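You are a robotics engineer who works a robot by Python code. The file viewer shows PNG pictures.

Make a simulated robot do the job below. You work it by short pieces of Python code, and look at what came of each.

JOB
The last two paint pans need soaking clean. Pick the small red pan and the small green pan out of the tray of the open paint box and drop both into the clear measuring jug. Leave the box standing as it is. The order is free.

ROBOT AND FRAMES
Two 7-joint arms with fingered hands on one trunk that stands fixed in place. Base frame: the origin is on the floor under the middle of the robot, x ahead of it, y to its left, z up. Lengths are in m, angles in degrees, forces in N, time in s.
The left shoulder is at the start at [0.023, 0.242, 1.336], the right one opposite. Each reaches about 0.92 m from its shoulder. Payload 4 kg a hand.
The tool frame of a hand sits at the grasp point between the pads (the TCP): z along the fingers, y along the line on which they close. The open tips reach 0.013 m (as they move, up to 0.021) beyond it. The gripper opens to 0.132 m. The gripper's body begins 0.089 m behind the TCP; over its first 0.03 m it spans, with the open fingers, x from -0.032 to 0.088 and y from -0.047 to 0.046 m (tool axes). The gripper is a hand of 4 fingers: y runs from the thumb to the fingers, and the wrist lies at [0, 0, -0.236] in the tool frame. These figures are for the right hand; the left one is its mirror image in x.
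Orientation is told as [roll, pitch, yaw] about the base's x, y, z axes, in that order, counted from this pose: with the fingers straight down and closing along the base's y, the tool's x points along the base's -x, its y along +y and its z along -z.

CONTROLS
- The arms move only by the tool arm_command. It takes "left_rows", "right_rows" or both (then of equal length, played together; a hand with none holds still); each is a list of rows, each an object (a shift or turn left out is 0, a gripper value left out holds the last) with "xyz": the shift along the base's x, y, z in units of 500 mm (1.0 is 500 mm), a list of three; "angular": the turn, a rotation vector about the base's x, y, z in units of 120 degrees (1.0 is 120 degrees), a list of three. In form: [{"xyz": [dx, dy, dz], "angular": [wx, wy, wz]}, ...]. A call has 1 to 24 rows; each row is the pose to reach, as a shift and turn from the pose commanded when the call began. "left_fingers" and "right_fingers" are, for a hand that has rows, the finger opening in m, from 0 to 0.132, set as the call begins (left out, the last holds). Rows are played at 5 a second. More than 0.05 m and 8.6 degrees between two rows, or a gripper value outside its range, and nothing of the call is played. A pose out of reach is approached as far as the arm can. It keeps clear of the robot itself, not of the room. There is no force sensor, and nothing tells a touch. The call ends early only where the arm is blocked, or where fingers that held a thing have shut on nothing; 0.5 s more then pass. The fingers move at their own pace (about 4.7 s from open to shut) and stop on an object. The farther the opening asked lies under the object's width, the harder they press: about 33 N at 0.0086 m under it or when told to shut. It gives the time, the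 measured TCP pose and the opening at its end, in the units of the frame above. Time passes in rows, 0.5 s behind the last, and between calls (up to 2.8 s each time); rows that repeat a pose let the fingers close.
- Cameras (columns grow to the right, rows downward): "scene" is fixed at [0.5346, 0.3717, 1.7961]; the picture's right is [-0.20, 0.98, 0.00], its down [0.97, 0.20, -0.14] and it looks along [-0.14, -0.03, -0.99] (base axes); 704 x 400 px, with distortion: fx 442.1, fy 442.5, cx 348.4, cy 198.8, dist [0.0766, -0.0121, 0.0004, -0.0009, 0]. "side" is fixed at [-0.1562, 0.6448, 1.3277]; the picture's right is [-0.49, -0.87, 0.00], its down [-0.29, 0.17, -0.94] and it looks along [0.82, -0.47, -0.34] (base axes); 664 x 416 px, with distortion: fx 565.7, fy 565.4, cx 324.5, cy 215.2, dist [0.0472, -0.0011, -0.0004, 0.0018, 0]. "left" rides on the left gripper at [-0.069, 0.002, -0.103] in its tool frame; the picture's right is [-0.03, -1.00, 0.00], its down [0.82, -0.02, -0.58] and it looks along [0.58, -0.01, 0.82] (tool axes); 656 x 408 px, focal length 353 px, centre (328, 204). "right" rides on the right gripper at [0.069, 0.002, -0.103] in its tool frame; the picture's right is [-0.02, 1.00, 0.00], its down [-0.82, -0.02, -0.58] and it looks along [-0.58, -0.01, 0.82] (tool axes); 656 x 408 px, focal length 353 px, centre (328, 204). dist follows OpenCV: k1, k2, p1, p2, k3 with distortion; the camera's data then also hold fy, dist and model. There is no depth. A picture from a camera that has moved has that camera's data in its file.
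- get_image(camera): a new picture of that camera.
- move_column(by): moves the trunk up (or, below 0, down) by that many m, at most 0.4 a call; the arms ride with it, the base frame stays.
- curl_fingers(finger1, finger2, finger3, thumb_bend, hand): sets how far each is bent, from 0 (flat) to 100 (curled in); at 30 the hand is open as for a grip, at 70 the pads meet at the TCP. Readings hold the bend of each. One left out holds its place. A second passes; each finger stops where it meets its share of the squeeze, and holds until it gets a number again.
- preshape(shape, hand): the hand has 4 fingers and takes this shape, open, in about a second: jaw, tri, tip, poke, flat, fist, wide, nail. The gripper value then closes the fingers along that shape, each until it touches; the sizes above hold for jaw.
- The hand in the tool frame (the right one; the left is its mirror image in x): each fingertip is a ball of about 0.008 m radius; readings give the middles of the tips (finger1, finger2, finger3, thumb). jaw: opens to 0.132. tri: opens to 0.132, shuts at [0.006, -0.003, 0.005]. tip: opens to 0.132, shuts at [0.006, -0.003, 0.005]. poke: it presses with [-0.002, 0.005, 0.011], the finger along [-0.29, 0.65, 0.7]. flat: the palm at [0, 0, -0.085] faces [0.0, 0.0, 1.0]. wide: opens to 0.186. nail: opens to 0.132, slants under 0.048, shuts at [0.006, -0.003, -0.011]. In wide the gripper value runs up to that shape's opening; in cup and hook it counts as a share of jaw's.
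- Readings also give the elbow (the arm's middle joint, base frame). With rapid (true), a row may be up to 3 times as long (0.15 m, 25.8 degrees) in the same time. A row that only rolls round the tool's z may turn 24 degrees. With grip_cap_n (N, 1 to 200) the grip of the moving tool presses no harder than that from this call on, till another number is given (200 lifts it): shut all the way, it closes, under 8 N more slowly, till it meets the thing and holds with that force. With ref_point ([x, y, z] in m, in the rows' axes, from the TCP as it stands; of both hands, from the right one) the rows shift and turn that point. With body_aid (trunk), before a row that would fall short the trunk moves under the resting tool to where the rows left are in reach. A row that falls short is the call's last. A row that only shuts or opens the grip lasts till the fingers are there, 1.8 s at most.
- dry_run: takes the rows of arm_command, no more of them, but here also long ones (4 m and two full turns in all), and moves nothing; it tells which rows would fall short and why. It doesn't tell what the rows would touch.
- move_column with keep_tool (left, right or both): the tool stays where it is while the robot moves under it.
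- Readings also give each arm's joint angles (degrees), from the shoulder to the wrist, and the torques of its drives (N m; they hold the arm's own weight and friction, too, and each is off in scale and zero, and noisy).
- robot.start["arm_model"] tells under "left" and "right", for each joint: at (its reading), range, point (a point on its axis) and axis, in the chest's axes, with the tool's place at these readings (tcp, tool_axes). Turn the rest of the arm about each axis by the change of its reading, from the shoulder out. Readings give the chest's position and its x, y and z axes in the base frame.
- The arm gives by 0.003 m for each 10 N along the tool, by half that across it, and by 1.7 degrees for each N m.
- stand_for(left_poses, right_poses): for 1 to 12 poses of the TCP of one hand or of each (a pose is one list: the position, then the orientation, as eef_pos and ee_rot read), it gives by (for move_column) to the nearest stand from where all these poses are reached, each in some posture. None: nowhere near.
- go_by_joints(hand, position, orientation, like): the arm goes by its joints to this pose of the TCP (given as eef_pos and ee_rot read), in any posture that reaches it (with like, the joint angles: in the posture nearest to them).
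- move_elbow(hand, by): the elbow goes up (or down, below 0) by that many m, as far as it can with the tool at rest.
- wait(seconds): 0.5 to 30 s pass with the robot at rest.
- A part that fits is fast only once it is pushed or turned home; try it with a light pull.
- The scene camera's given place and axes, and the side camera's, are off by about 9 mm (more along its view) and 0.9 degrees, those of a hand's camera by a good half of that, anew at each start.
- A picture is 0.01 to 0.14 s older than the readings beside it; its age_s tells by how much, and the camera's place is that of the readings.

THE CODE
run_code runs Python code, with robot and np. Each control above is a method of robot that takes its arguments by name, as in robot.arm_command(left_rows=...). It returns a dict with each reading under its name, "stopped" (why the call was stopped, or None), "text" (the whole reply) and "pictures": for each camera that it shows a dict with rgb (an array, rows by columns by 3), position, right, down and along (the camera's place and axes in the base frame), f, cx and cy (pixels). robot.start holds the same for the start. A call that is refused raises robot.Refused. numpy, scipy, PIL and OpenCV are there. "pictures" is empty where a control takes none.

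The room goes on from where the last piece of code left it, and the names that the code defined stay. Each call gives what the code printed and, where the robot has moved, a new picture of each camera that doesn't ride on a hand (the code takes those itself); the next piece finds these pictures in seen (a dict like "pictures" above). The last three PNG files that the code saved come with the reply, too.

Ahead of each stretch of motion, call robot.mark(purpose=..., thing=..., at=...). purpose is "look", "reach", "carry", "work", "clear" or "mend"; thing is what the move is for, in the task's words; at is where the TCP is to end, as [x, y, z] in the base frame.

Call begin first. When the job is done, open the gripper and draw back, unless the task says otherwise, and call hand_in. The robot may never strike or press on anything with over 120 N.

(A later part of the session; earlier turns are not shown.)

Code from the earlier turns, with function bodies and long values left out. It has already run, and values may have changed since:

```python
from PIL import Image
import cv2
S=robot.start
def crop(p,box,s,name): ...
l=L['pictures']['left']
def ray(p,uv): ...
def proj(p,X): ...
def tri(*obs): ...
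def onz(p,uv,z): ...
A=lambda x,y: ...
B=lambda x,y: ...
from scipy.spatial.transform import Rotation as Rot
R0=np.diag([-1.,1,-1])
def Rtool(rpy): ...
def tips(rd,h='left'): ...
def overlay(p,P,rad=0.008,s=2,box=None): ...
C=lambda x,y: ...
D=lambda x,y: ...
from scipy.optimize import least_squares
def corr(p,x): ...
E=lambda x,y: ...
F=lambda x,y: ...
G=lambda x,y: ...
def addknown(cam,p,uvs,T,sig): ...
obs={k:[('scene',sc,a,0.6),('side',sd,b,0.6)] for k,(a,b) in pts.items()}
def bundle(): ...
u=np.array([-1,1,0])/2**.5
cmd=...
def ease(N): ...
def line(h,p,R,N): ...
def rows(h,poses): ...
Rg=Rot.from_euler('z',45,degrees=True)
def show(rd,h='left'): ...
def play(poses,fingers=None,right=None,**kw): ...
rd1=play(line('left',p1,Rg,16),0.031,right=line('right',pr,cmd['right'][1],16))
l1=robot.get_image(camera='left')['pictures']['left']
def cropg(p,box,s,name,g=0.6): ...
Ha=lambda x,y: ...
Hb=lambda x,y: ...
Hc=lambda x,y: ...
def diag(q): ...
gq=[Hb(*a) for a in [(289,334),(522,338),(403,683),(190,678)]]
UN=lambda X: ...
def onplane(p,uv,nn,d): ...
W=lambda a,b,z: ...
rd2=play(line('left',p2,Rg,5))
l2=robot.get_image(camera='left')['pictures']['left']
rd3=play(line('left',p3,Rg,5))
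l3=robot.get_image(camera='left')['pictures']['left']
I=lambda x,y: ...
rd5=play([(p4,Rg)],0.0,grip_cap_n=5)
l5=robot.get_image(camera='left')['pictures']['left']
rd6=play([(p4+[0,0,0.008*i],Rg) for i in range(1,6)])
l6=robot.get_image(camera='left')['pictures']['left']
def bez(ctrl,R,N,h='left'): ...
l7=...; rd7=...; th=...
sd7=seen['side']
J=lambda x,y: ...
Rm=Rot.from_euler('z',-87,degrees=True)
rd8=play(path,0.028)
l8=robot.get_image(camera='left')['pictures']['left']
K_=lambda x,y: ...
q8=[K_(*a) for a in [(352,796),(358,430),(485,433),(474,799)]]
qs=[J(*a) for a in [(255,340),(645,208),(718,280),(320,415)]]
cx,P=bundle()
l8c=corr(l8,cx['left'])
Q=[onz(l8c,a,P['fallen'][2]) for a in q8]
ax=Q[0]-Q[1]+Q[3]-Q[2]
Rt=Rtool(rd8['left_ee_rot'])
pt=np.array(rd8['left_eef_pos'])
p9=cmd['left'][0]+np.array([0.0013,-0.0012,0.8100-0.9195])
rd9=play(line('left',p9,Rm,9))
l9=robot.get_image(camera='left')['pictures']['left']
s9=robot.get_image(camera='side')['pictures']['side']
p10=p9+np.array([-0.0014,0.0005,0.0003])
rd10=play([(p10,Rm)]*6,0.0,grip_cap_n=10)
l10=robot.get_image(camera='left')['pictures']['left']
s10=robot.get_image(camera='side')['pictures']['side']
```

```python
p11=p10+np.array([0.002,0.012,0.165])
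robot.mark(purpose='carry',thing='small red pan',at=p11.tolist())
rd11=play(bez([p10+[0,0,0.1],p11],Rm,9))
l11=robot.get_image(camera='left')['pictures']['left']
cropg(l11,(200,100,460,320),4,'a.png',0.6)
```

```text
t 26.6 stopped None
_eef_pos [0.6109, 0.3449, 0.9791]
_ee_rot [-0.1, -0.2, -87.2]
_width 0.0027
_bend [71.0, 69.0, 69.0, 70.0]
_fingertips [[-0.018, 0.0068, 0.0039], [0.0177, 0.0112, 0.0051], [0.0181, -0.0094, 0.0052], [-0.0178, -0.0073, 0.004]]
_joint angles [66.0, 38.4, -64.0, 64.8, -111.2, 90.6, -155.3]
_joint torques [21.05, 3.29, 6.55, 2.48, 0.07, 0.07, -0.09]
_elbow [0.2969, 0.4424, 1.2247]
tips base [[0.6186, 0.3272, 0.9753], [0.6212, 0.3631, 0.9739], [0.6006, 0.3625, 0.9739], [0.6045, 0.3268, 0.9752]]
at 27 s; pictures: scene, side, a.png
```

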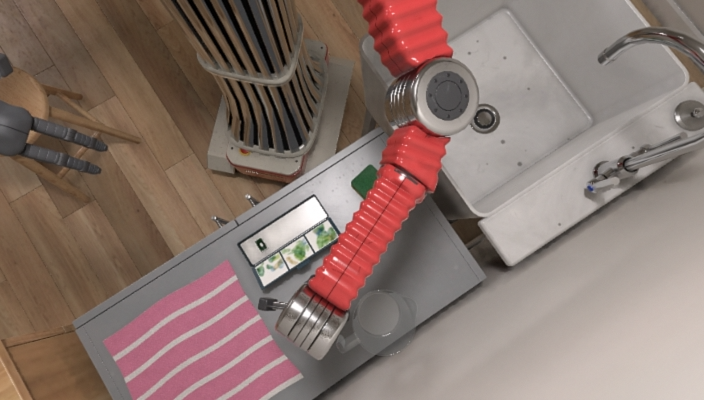

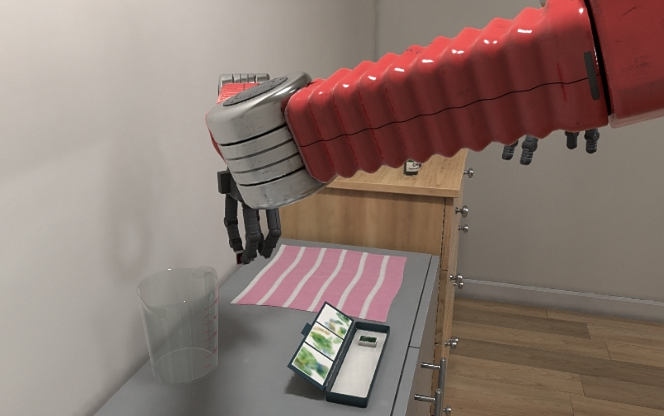

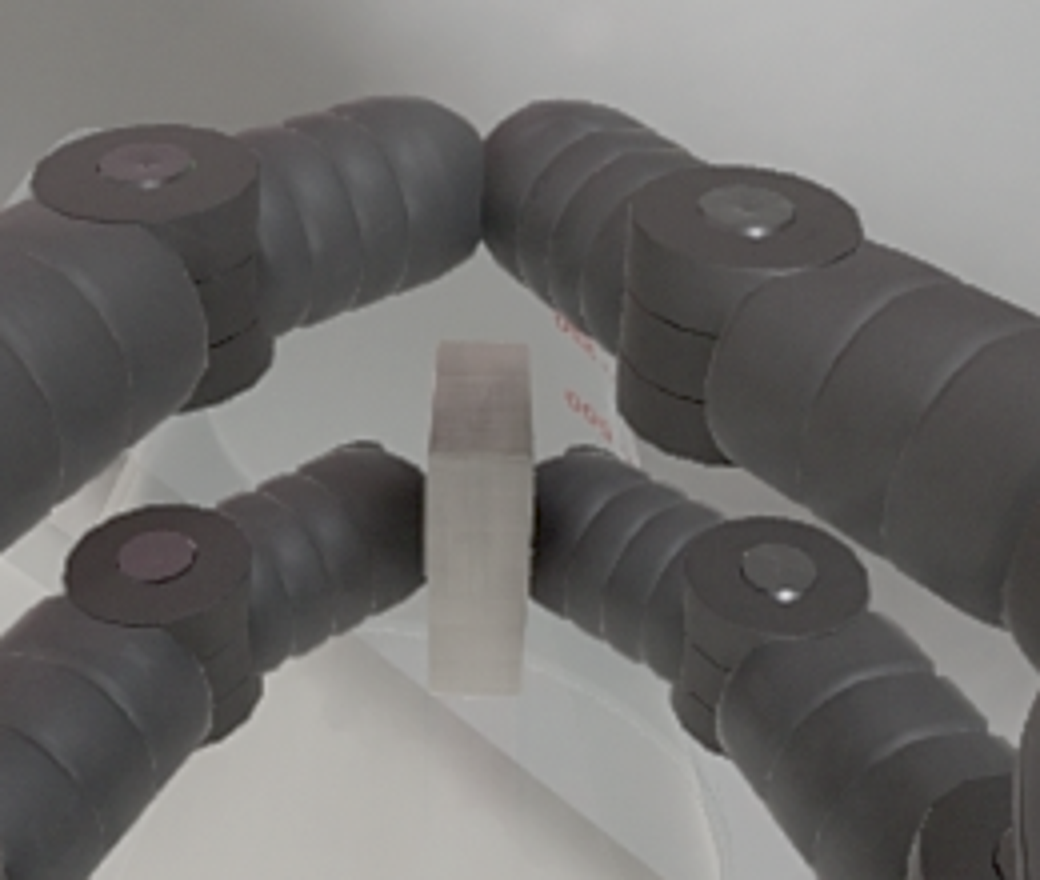

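```python
Rj2=Rot.from_rotvec(-u*np.radians(14))*Rot.from_euler('z',-65,degrees=True)
tgt=W(-0.110,0.770,0.955)
pj2=tgt-Rj2.as_matrix()@R0@np.array([0.018,0,0.005])
path=bez([pj2+[-0.003,-0.02,0.03],pj2],Rj2,8)
d=robot.dry_run(left_rows=rows('left',path))['text'];print(d)
if d.startswith('every row'):
    robot.mark(purpose='carry',thing='small red pan',at=pj2.tolist())
    rd12=play(path)
    l12=robot.get_image(camera='left')['pictures']['left'];s12=robot.get_image(camera='side')['pictures']['side']
    ring=np.vstack([[W(-0.114+.061*np.cos(t),0.772+.061*np.sin(t),0.942) for t in th],[W(-0.114+.048*np.cos(t),0.772+.048*np.sin(t),0.803) for t in th]])
    overlay(corr(l12,cx['left']),ring,rad=0.0005).save('a.png')
    cropg(s12,(100,200,300,400),5,'b.png',0.8)
```

```text
every row is in reach
left fingertips at the last pose, as now bent (base frame): [[0.643, 0.437, 0.954], [0.632, 0.471, 0.956], [0.613, 0.463, 0.952], [0.631, 0.432, 0.95]]
t 28.4 stopped None
_eef_pos [0.6285, 0.4494, 0.9562]
_ee_rot [13.0, 4.8, -64.4]
_width 0.0027
_bend [71.0, 69.0, 69.0, 70.0]
_fingertips [[-0.018, 0.0068, 0.0039], [0.0177, 0.0112, 0.0051], [0.0181, -0.0094, 0.0052], [-0.0178, -0.0073, 0.004]]
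_joint angles [62.8, 45.0, -64.8, 65.0, -121.9, 79.6, -137.1]
_joint torques [19.6, 5.22, 6.4, 2.16, -0.33, -0.19, 0.0]
_elbow [0.2675, 0.4734, 1.2253]
tips base [[0.6429, 0.4366, 0.9524], [0.6317, 0.4707, 0.9552], [0.6132, 0.4628, 0.9506], [0.6304, 0.4311, 0.9492]]
at 28 s; pictures: scene, side, a.png, b.png
```

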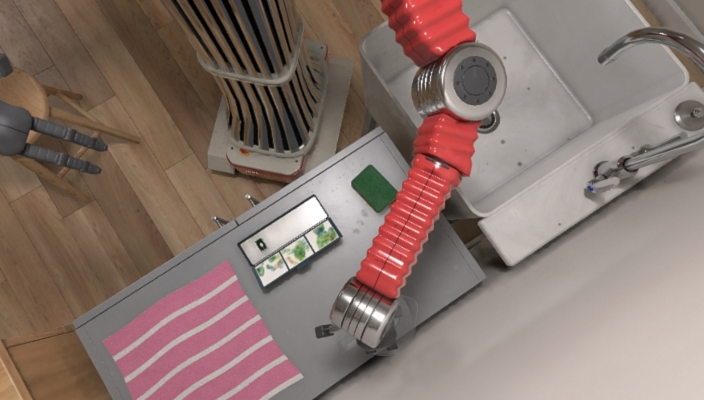

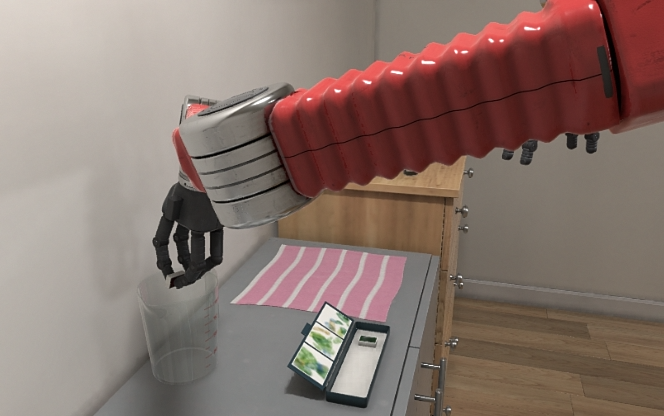

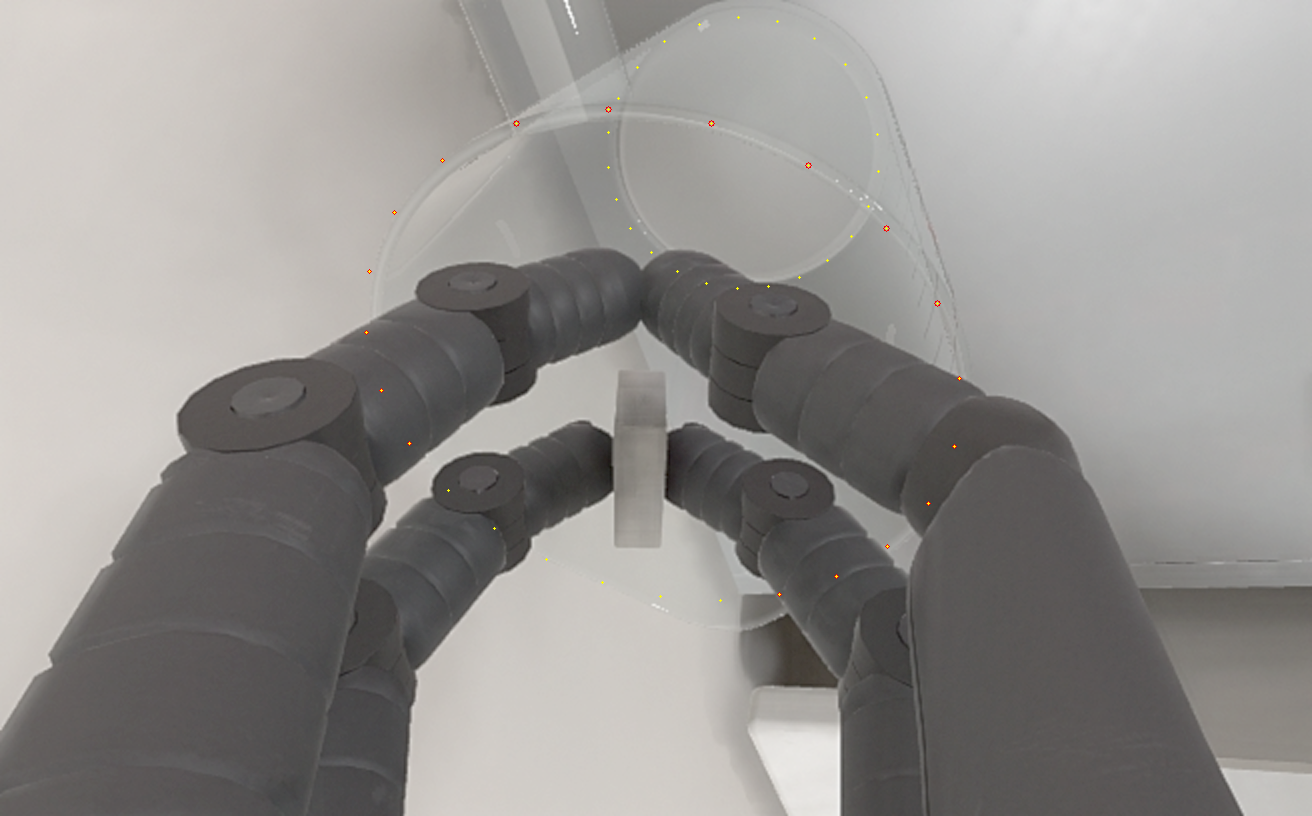

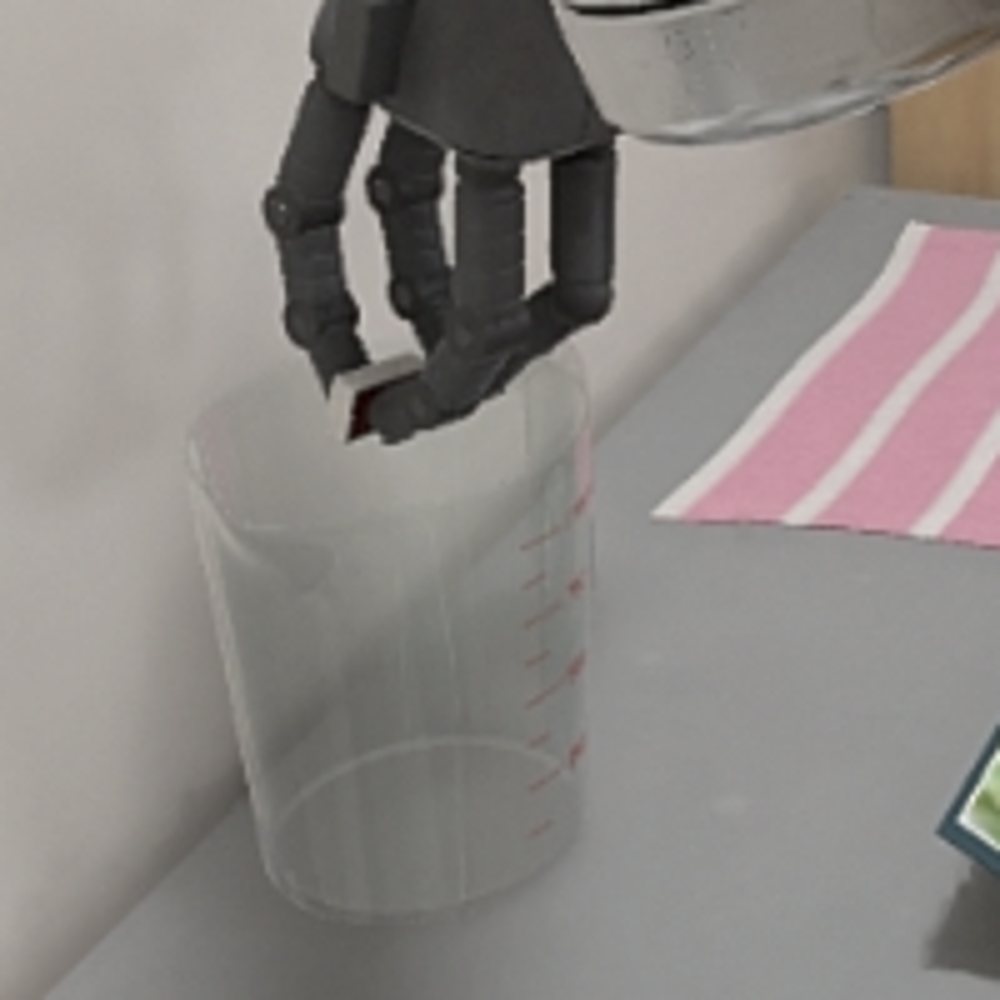

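```python
robot.mark(purpose='clear',thing='small red pan',at=pj2.tolist())
rd13=play([(pj2,Rj2)],0.027)
l13=robot.get_image(camera='left')['pictures']['left'];s13=robot.get_image(camera='side')['pictures']['side']
cropg(l13,(0,0,656,408),2,'a.png',0.7)
l1c=corr(l1,cx['left']);l6c=corr(l6,cx['left'])
for z in (0.811,0.813): print('green',z,[UN(onz(l1c,a,z))[:2] for a in gq],UN(onz(l1c,diag(gq),z)))
for z in (0.816,0.818): print('rim',z,[UN(onz(l1c,a,z))[:2] for a in [Hb(760,822),Hb(1040,243),Hb(560,868),Hb(500,163)]])
for z in (0.801,0.803): print('floor',z,[UN(onz(l1c,a,z))[:2] for a in [Hb(640,772),Hb(890,190),Hb(450,768)]])
```

```text
t 29.4 stopped None
_eef_pos [0.6284, 0.4493, 0.9566]
_ee_rot [13.0, 4.8, -64.5]
_width 0.0271
_bend [62.0, 62.0, 62.0, 62.0]
_fingertips [[-0.0183, 0.0217, 0.0057], [0.018, 0.0226, 0.0049], [0.0175, -0.0206, 0.0041], [-0.0179, -0.0203, 0.0048]]
_joint angles [62.8, 45.0, -64.8, 65.1, -121.9, 79.6, -137.1]
_joint torques [19.76, 4.59, 6.39, 1.83, -0.25, -0.11, -0.04]
_elbow [0.2675, 0.4734, 1.2253]
tips base [[0.6565, 0.4425, 0.9544], [0.6416, 0.4754, 0.9584], [0.6033, 0.4574, 0.9495], [0.6189, 0.4258, 0.9459]]
green 0.811 [array([-0.2405,  0.5143]), array([-0.2596,  0.5144]), array([-0.2601,  0.4837]), array([-0.2409,  0.4838])] [-0.2502  0.4991  0.811 ]
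green 0.813 [array([-0.2395,  0.5148]), array([-0.2583,  0.5149]), array([-0.2589,  0.4846]), array([-0.2399,  0.4847])] [-0.2491  0.4998  0.813 ]
rim 0.816 [array([-0.2941,  0.473 ]), array([-0.2938,  0.5238]), array([-0.2778,  0.4678]), array([-0.2501,  0.5287])]
rim 0.818 [array([-0.2925,  0.474 ]), array([-0.2922,  0.5243]), array([-0.2763,  0.4689]), array([-0.2489,  0.5292])]
floor 0.801 [array([-0.2924,  0.4702]), array([-0.2916,  0.5242]), array([-0.2738,  0.4703])]
floor 0.803 [array([-0.2909,  0.4712]), array([-0.2901,  0.5246]), array([-0.2725,  0.4713])]
at 30 s; pictures: scene, side, a.png
```

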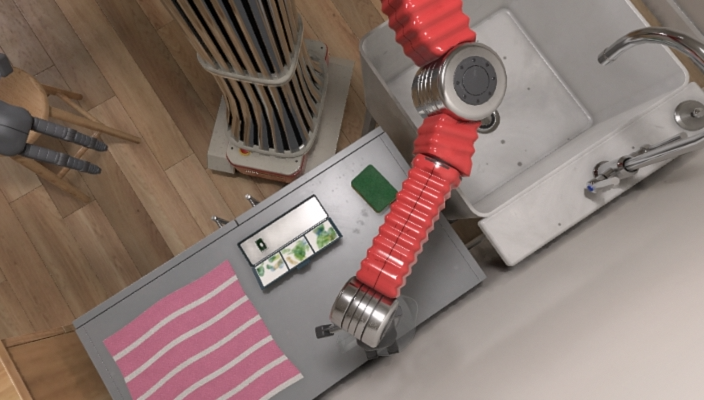

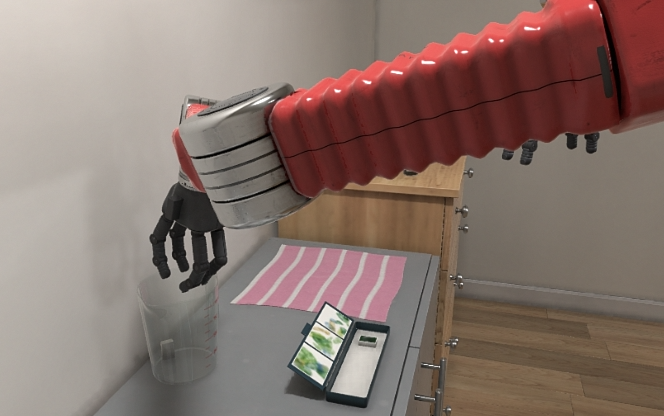

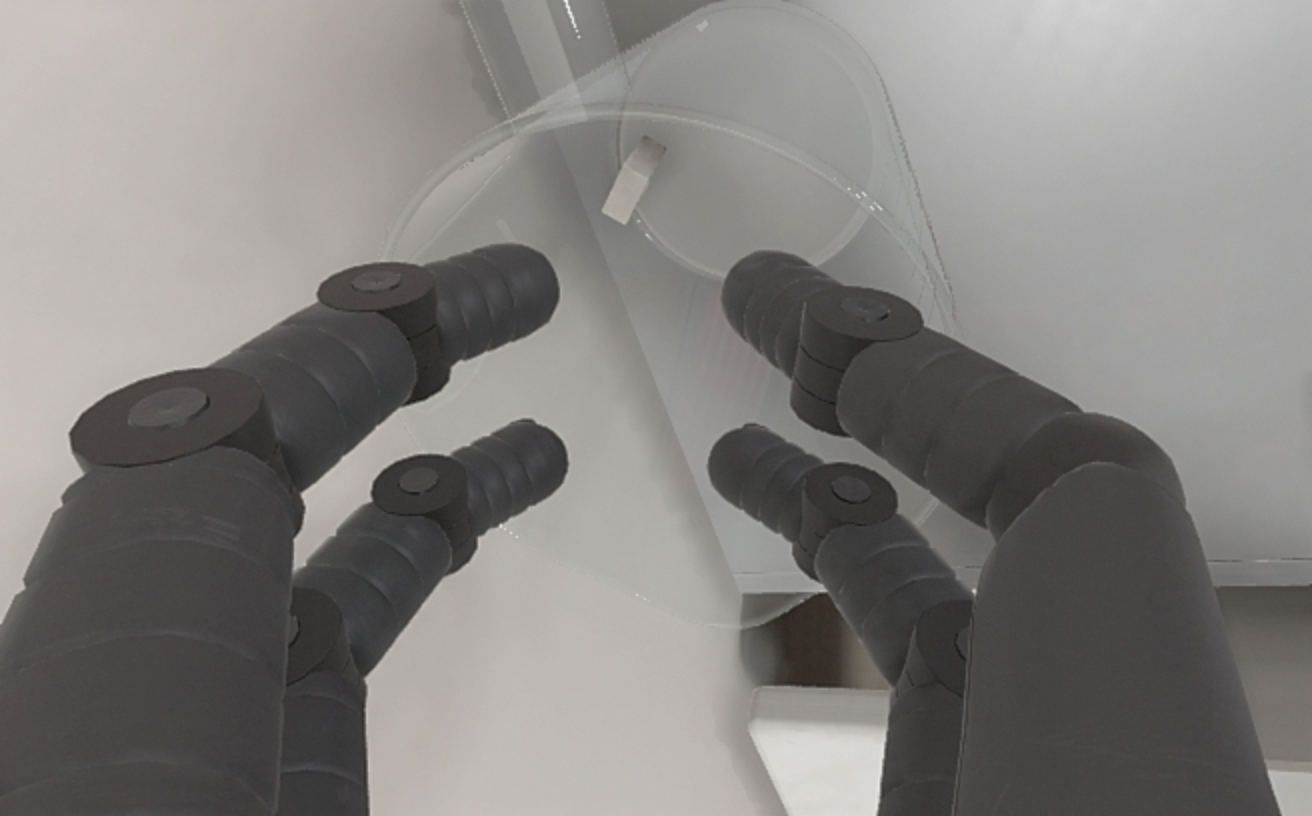

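```python
def redquad(p):
    im=cv2.resize(p['rgb'].astype(np.float32),None,fx=4,fy=4,interpolation=cv2.INTER_CUBIC)
    g=im[...,1];m0=((im[...,0]>1.6*g+8)).astype(np.uint8)
    nl,lab,st,_=cv2.connectedComponentsWithStats(m0);m=(lab==1+np.argmax(st[1:,4]))
    ys,xs=np.nonzero(m);y0,y1=ys.min(),ys.max();x0,x1=xs.min(),xs.max()
    def edge(prof,c):
        s=np.abs(np.diff(prof[c-7:c+8]))**2;return c-7+.5+(s*np.arange(len(s))).sum()/s.sum()
    Y=np.arange(y0+15,int(y0+.45*(y1-y0)));Y=np.r_[Y,np.arange(y1-25,y1-10)]
    Lf=np.polyfit(Y,[edge(g[y],np.nonzero(m[y])[0][0]) for y in Y],1);Rf=np.polyfit(Y,[edge(g[y],np.nonzero(m[y])[0][-1]) for y in Y],1)
    X=np.arange(x0+35,x1-35)
    Tf=np.polyfit(X,[edge(g[:,x],np.nonzero(m[:,x])[0][0]) for x in X],1);Bf=np.polyfit(X,[edge(g[:,x],np.nonzero(m[:,x])[0][-1]) for x in X],1)
    def it(a,b):
        x=(a[0]*b[1]+a[1])/(1-a[0]*b[0]);return ((x+.5)/4-.5,(b[0]*x+b[1]+.5)/4-.5)
    return [it(Lf,Tf),it(Rf,Tf),it(Rf,Bf),it(Lf,Bf)]
sets=[(l1,rd1),(l2,rd2),(l3,rd3),(l5,rd5),(l6,rd6)]
qq=[redquad(p) for p,_ in sets]
for z in (0.809,0.811,0.813):
    print(z,[np.array([np.linalg.norm(X[0]-X[1])+np.linalg.norm(X[2]-X[3]),np.linalg.norm(X[0]-X[3])+np.linalg.norm(X[2]-X[1])])*500 for X in [[onz(corr(p,cx['left']),a,z) for a in q_] for (p,_),q_ in zip(sets[:4],qq)]])
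M=np.array([onz(corr(l3,cx['left']),a,0.812) for a in qq[2]]);Mc=M.mean(0)
for (p,rd),q_ in list(zip(sets,qq))[2:]:
    c=corr(p,cx['left'])
    o=least_squares(lambda x:(proj(c,Rot.from_rotvec(x[3:]).apply(M-Mc)+x[:3])-np.array(q_)).ravel(),np.r_[Mc+np.array(rd['left_eef_pos'])-rd3['left_eef_pos'],0,0,0])
    print(Rtool(rd['left_ee_rot']).T@(o.x[:3]-rd['left_eef_pos']),np.degrees(o.x[3:]),np.abs(o.fun).max())
cropg(l6,(240,80,400,220),8,'a.png',0.45)
cropg(s12,(150,250,215,300),18,'b.png',0.45)
cropg(s13,(145,245,220,300),16,'c.png',0.45)
```

```text
0.809 [array([17.0399, 28.1978]), array([17.1516, 28.4416]), array([17.1575, 28.5131]), array([17.5208, 29.0004])]
0.811 [array([16.8475, 27.8795]), array([16.8575, 27.954 ]), array([16.788 , 27.8989]), array([17.1487, 28.3844])]
0.813 [array([16.6552, 27.5611]), array([16.5635, 27.4664]), array([16.4184, 27.2847]), array([16.7765, 27.7684])]
[-0.0251  0.0006 -0.0104] [0. 0. 0.] 1.1368683772161603e-13
[-0.0247  0.0005 -0.0138] [ 0.0231 -0.163   0.2901] 0.24265302345742157
[-0.0254 -0.0014 -0.0112] [-0.0825  0.885   0.272 ] 0.20514260198905276
at 30 s; pictures: a.png, b.png, c.png
```

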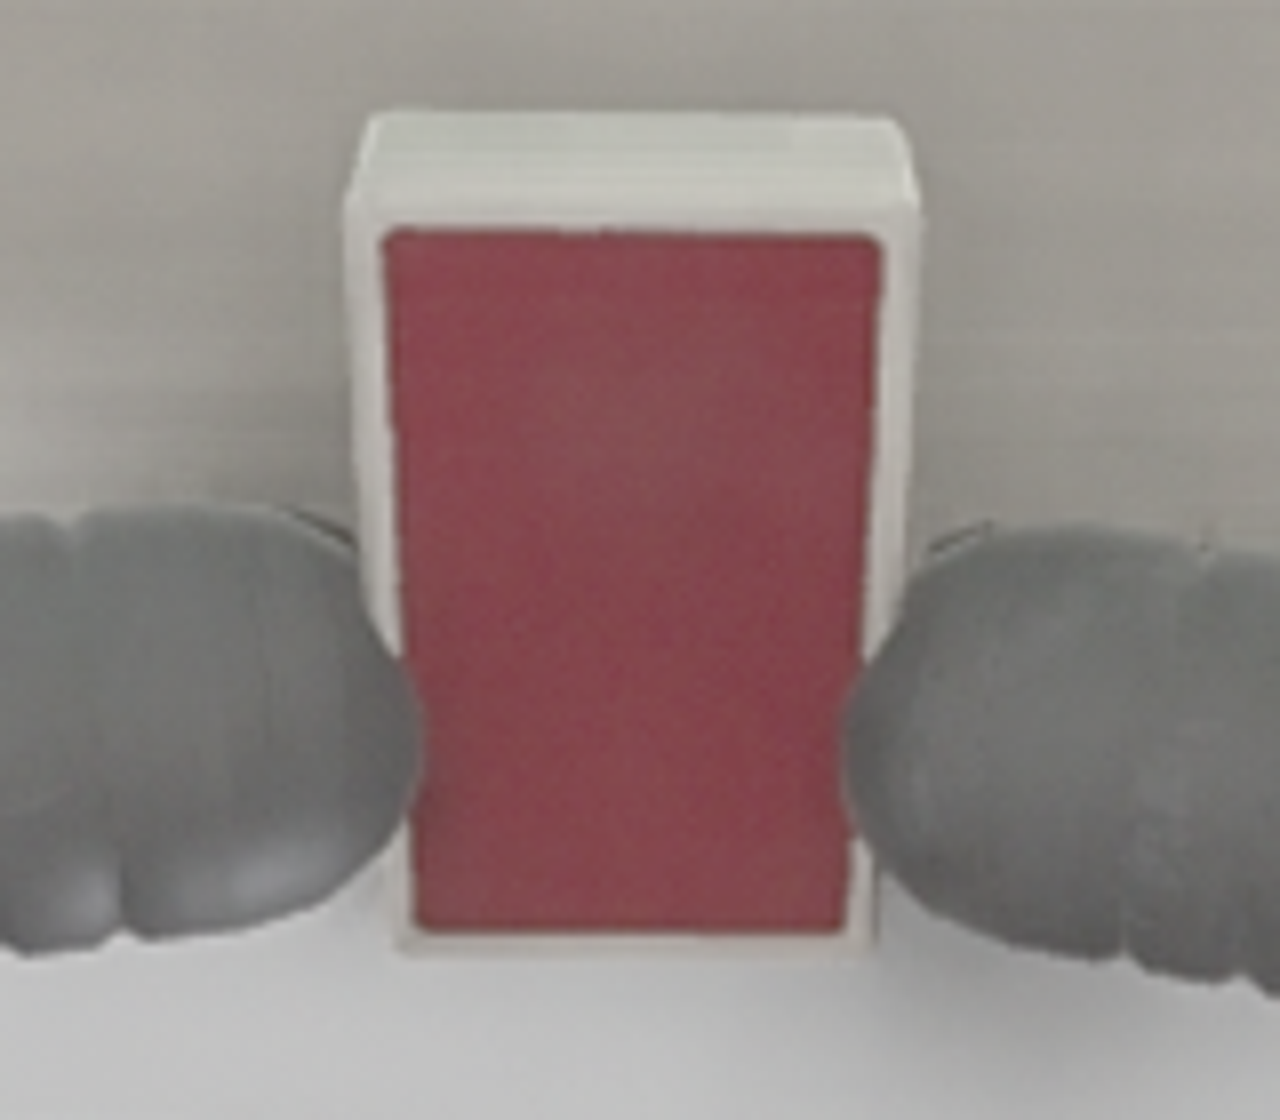

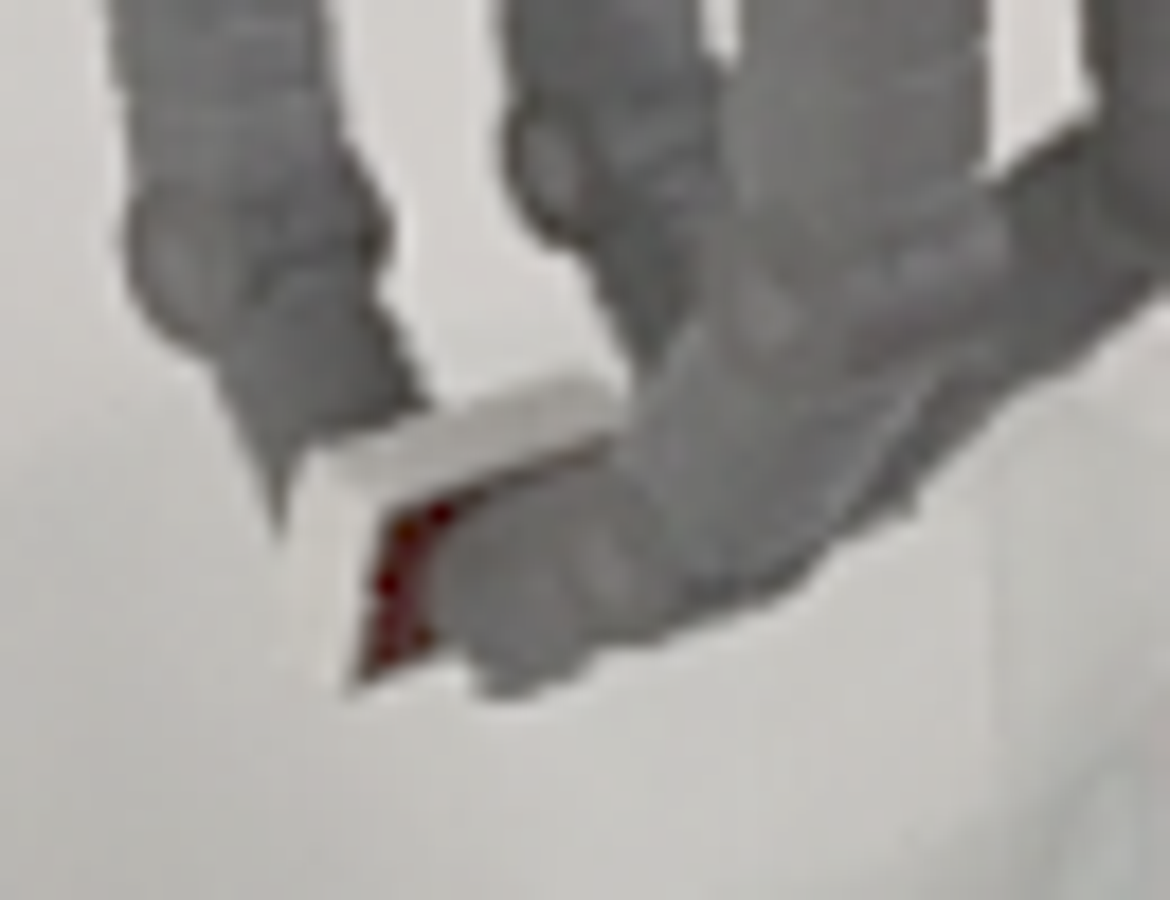

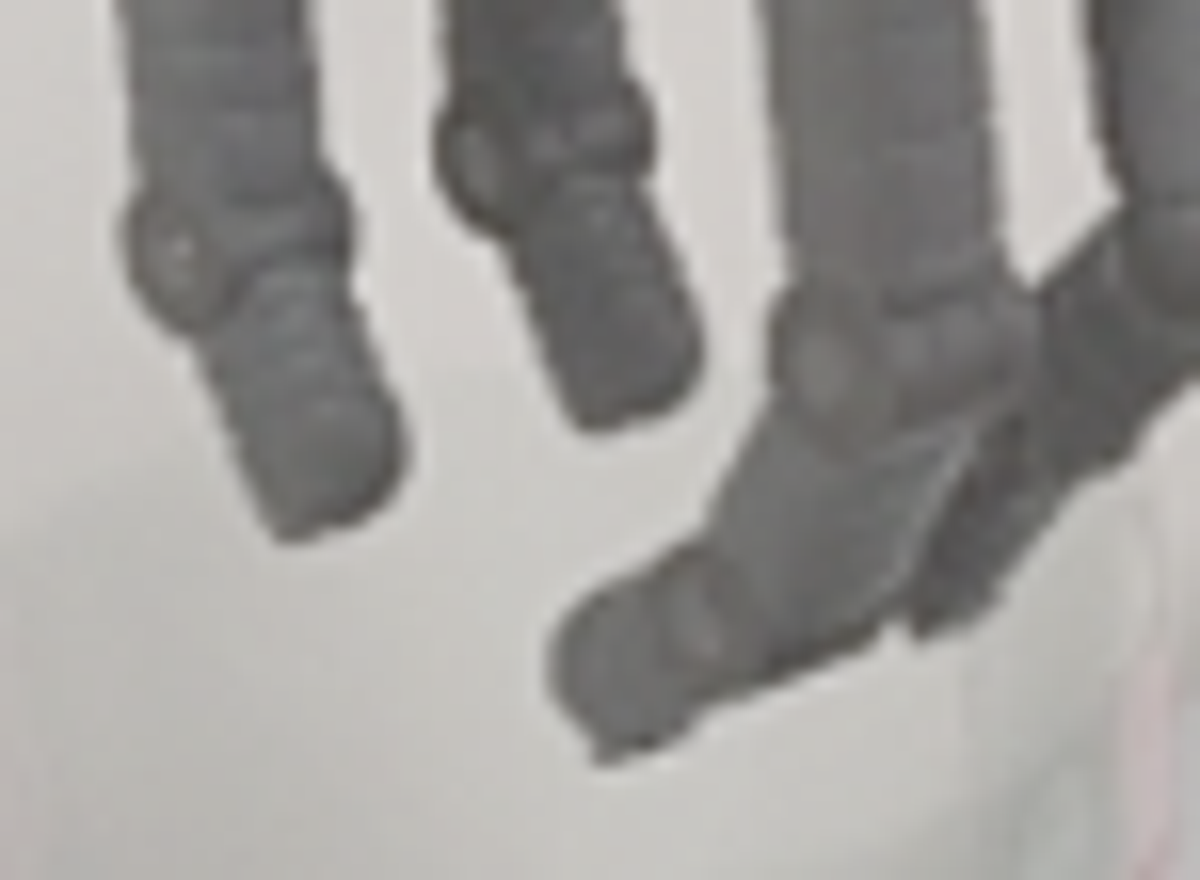

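```python
allp=[(l,S),(l1,rd1),(l2,rd2),(l3,rd3),(l5,rd5),(l6,rd6),(l7,rd7),(l8,rd8),(l9,rd9),(l10,rd10),(l11,rd11),(l12,rd12),(l13,rd13)]
offs=np.array([Rtool(rd['left_ee_rot']).T@(p['position']-rd['left_eef_pos']) for p,rd in allp]);print(offs)
Rc=Rot.from_matrix([Rtool(rd['left_ee_rot']).T@np.stack([p['right'],p['down'],p['along']],1) for p,rd in allp]).mean().as_matrix()
ct=corr({'position':offs.mean(0),'right':Rc[:,0],'down':Rc[:,1],'along':Rc[:,2],'f':l['f'],'cx':l['cx'],'cy':l['cy']},cx['left'])
def tcp_from(p):
    Rt=np.stack([p['right'],p['down'],p['along']],1)@Rc.T;return p['position']-Rt@offs.mean(0)
print(np.array([np.r_[UN(tcp_from(p)),tcp_from(p)] for p,_ in allp]))
z3=tcp_from(l3)[2]-0.812
M=np.array([onz(ct,a,z3) for a in qq[2]]);Mc=M.mean(0)
for q_ in qq[2:]:
    o=least_squares(lambda x:(proj(ct,Rot.from_rotvec(x[3:]).apply(M-Mc)+x[:3])-np.array(q_)).ravel(),np.r_[Mc,0,0,0])
    print(o.x[:3],np.degrees(o.x[3:]))
a=np.hstack([l5['rgb'][80:230,140:500]]);b=l6['rgb'][80:230,140:500]
im=np.stack([a.mean(2),b.mean(2),b.mean(2)],2)
Image.fromarray((255*(im/255)**.5).astype(np.uint8)).resize((1440,600),Image.BICUBIC).save('a.png')
```

```text
[[-0.0698  0.0009 -0.1022]
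 [-0.0677  0.0009 -0.1028]
 [-0.0701  0.0004 -0.1032]
 [-0.0696  0.0008 -0.1013]
 [-0.0693  0.0013 -0.1041]
 [-0.0701 -0.0008 -0.1023]
 [-0.0685  0.0013 -0.1021]
 [-0.0688  0.0017 -0.1021]
 [-0.0687  0.0027 -0.1033]
 [-0.0713  0.0013 -0.1027]
 [-0.0698  0.0006 -0.1036]
 [-0.0697  0.0027 -0.1038]
 [-0.0697  0.0027 -0.1038]]
[[ 0.1056  0.4983  1.1748  0.2776  0.4271  1.1748]
 [-0.1522  0.4928  0.8841  0.4561  0.2409  0.8841]
 [-0.1542  0.4752  0.8236  0.445   0.227   0.8236]
 [-0.1551  0.4753  0.8     0.4458  0.2264  0.8   ]
 [-0.1547  0.4763  0.801   0.4462  0.2274  0.801 ]
 [-0.1565  0.4765  0.8394  0.4476  0.2263  0.8394]
 [-0.1219  0.6986  0.9771  0.5802  0.4078  0.9771]
 [-0.196   0.6665  0.9237  0.6099  0.3327  0.9237]
 [-0.2     0.6672  0.8147  0.6132  0.3303  0.8147]
 [-0.1975  0.6655  0.8145  0.6102  0.3309  0.8145]
 [-0.1877  0.6748  0.9797  0.6099  0.3444  0.9797]
 [-0.1274  0.7632  0.9573  0.6298  0.4496  0.9573]
 [-0.1274  0.7631  0.9578  0.6297  0.4495  0.9578]]
[-0.0251  0.0011 -0.012 ] [0. 0. 0.]
[-0.0248  0.0004 -0.0126] [ 0.0308  0.0695 -0.2989]
[-0.0248  0.0004 -0.0119] [-0.5961  0.8659 -0.2129]
at 30 s; pictures: a.png
```

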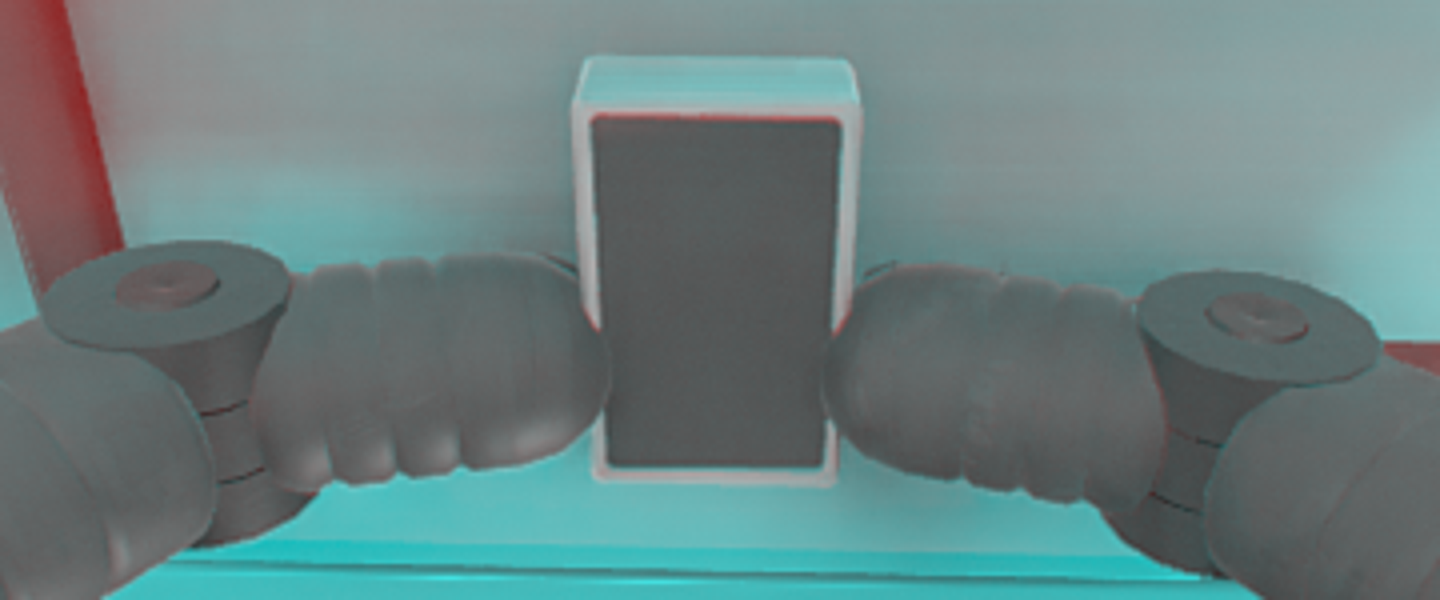

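```python
pg=W(-0.2495,0.4770,0.838)
path=bez([pj2+[-0.01,-0.015,0.09],W(-0.235,0.50,0.99),pg],Rg,20)
print([UN(p).round(3).tolist() for p,_ in path],max(np.linalg.norm(a[0]-b[0]) for a,b in zip(path,path[1:])))
d=robot.dry_run(left_rows=rows('left',path))['text'];print(d)
if d.startswith('every row'):
    robot.mark(purpose='reach',thing='small green pan',at=pg.tolist())
    rd14=play(path)
    print([UN(t) for t in tips(rd14)])
    l14=robot.get_image(camera='left')['pictures']['left']
    print(UN(tcp_from(l14)))
    cropg(l14,(0,0,656,408),2,'a.png',0.6)
    cropg(l14,(250,40,410,190),7,'b.png',0.7)
```

```text
[[-0.127, 0.762, 0.96], [-0.127, 0.761, 0.966], [-0.129, 0.757, 0.973], [-0.131, 0.75, 0.982], [-0.135, 0.74, 0.99], [-0.141, 0.724, 0.996], [-0.15, 0.704, 1.0], [-0.16, 0.679, 1.001], [-0.172, 0.651, 0.997], [-0.184, 0.622, 0.989], [-0.197, 0.592, 0.977], [-0.209, 0.564, 0.961], [-0.22, 0.539, 0.943], [-0.229, 0.518, 0.923], [-0.237, 0.502, 0.902], [-0.242, 0.491, 0.882], [-0.246, 0.484, 0.865], [-0.248, 0.479, 0.851], [-0.249, 0.478, 0.841], [-0.249, 0.477, 0.838]] 0.0344182603569007
every row is in reach
left fingertips at the last pose, as now bent (base frame): [[0.511, 0.189, 0.832], [0.485, 0.164, 0.832], [0.516, 0.133, 0.832], [0.541, 0.159, 0.832]]
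t 34.0 stopped None
_eef_pos [0.5129, 0.1612, 0.8376]
_ee_rot [-0.2, 0.0, 44.7]
_width 0.0272
_bend [62.0, 62.0, 62.0, 62.0]
_fingertips [[-0.0183, 0.0217, 0.0057], [0.018, 0.0226, 0.0049], [0.018, -0.0226, 0.0052], [-0.0179, -0.0203, 0.0048]]
_joint angles [40.1, 23.2, -52.4, 80.3, -136.4, 91.1, -4.7]
_joint torques [17.82, 1.16, 4.91, 4.73, -0.12, -0.03, -0.07]
_elbow [0.248, 0.3587, 1.0895]
tips base [[0.5107, 0.1895, 0.8318], [0.4842, 0.1646, 0.8326], [0.516, 0.1325, 0.8325], [0.5399, 0.1593, 0.8329]]
[array([-0.2271,  0.4951,  0.8318]), array([-0.226 ,  0.4588,  0.8326]), array([-0.2712,  0.4585,  0.8325]), array([-0.2691,  0.4945,  0.8329])]
[-0.2494  0.4765  0.8371]
at 34 s; pictures: scene, side, a.png, b.png
```

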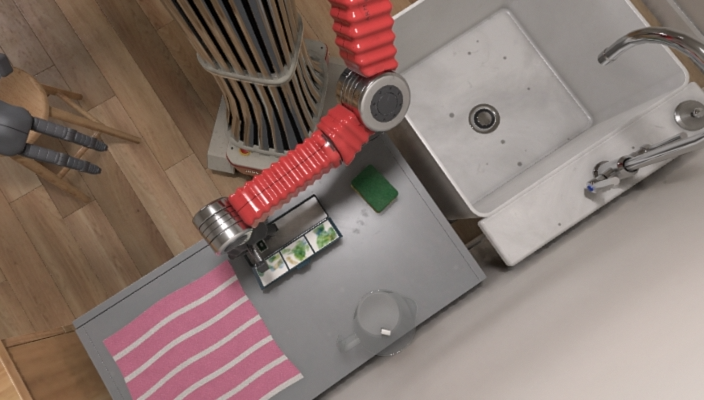

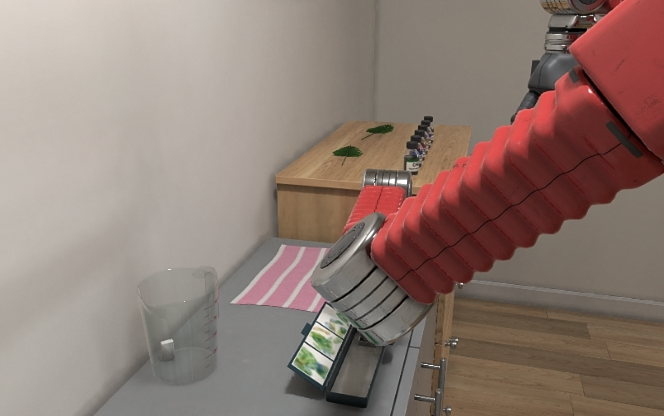

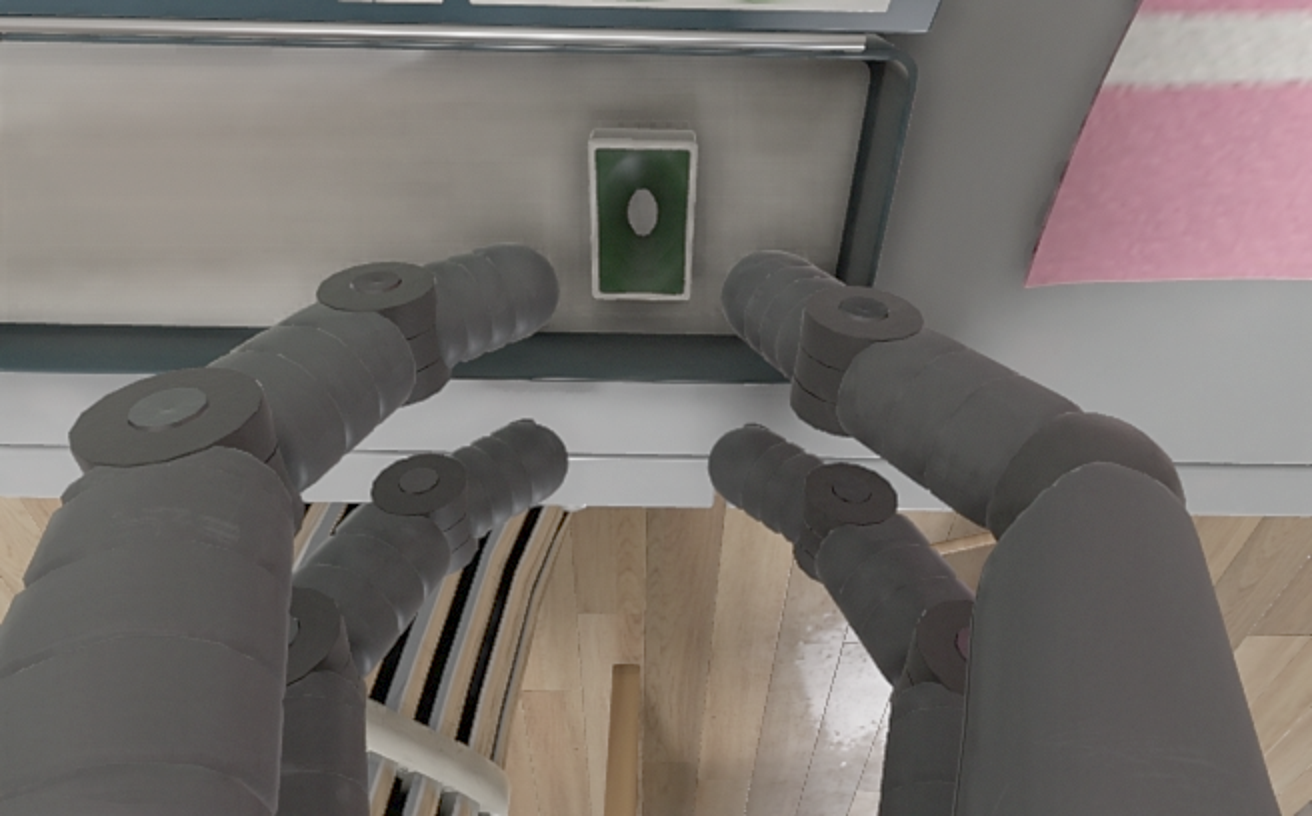

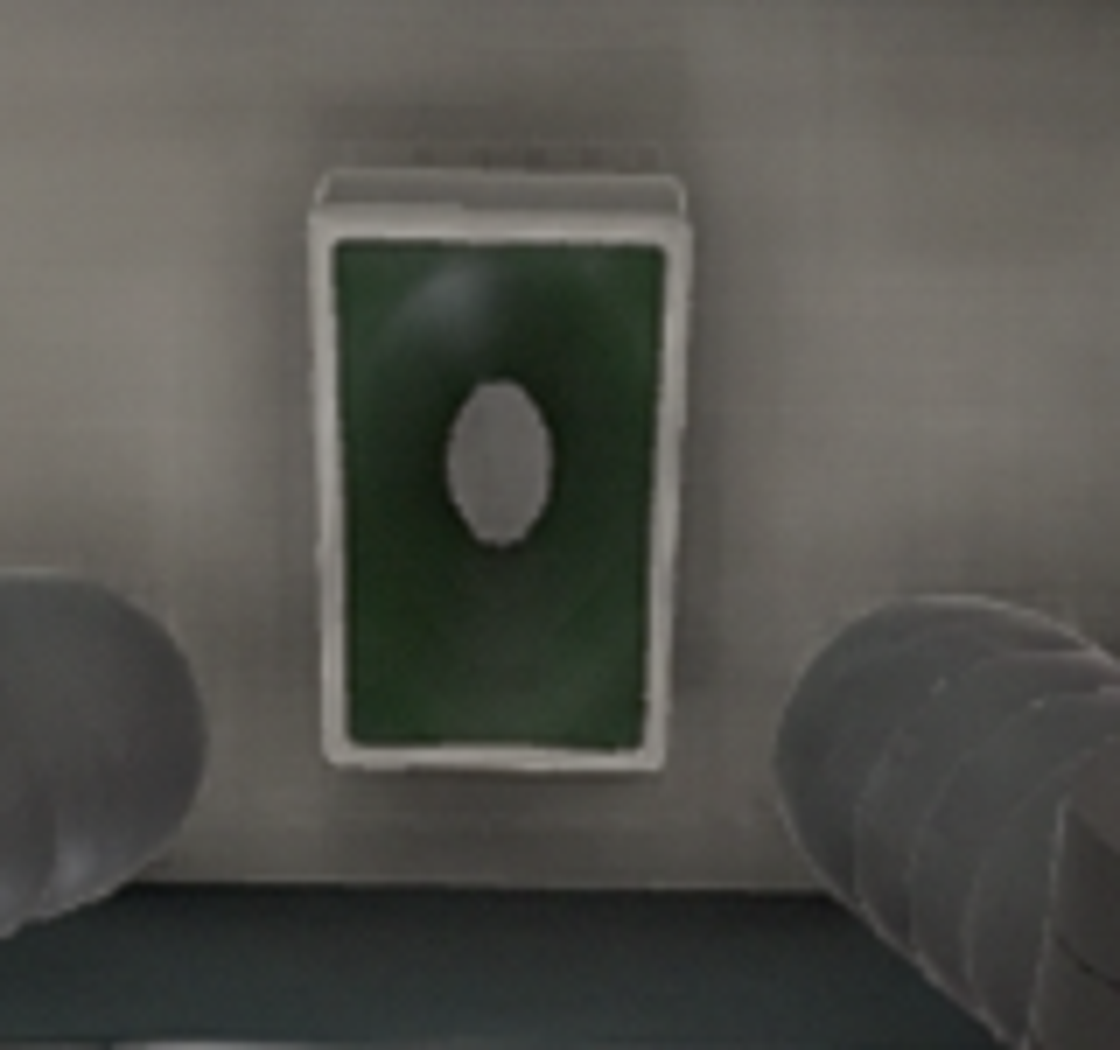

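```python
p15=W(-0.2497,0.4773,0.8138)
robot.mark(purpose='reach',thing='small green pan',at=p15.tolist())
rd15=play(line('left',p15,Rg,5))
print([UN(t) for t in tips(rd15)])
l15=robot.get_image(camera='left')['pictures']['left']
print(UN(tcp_from(l15)))
cropg(l15,(0,0,656,408),2,'a.png',0.6)
cropg(l15,(250,60,410,210),7,'b.png',0.7)
```

```text
t 35.6 stopped None
_eef_pos [0.5128, 0.1599, 0.8184]
_ee_rot [-0.1, -0.4, 45.1]
_width 0.0279
_bend [62.0, 62.0, 62.0, 62.0]
_fingertips [[-0.0172, 0.0225, 0.0058], [0.018, 0.0226, 0.0049], [0.018, -0.0226, 0.0052], [-0.0179, -0.0203, 0.0048]]
_joint angles [39.7, 22.1, -53.5, 77.0, -137.5, 88.4, -5.0]
_joint torques [13.07, 1.93, 3.03, 2.88, -0.18, -0.54, -0.01]
_elbow [0.2501, 0.3514, 1.0873]
tips base [[0.509, 0.188, 0.8127], [0.4841, 0.1631, 0.8133], [0.5161, 0.1312, 0.8131], [0.5398, 0.1583, 0.8138]]
[array([-0.227 ,  0.4929,  0.8127]), array([-0.227 ,  0.4577,  0.8133]), array([-0.2722,  0.4577,  0.8131]), array([-0.2698,  0.4936,  0.8138])]
[-0.2498  0.476   0.8178]
at 36 s; pictures: scene, side, a.png, b.png
```

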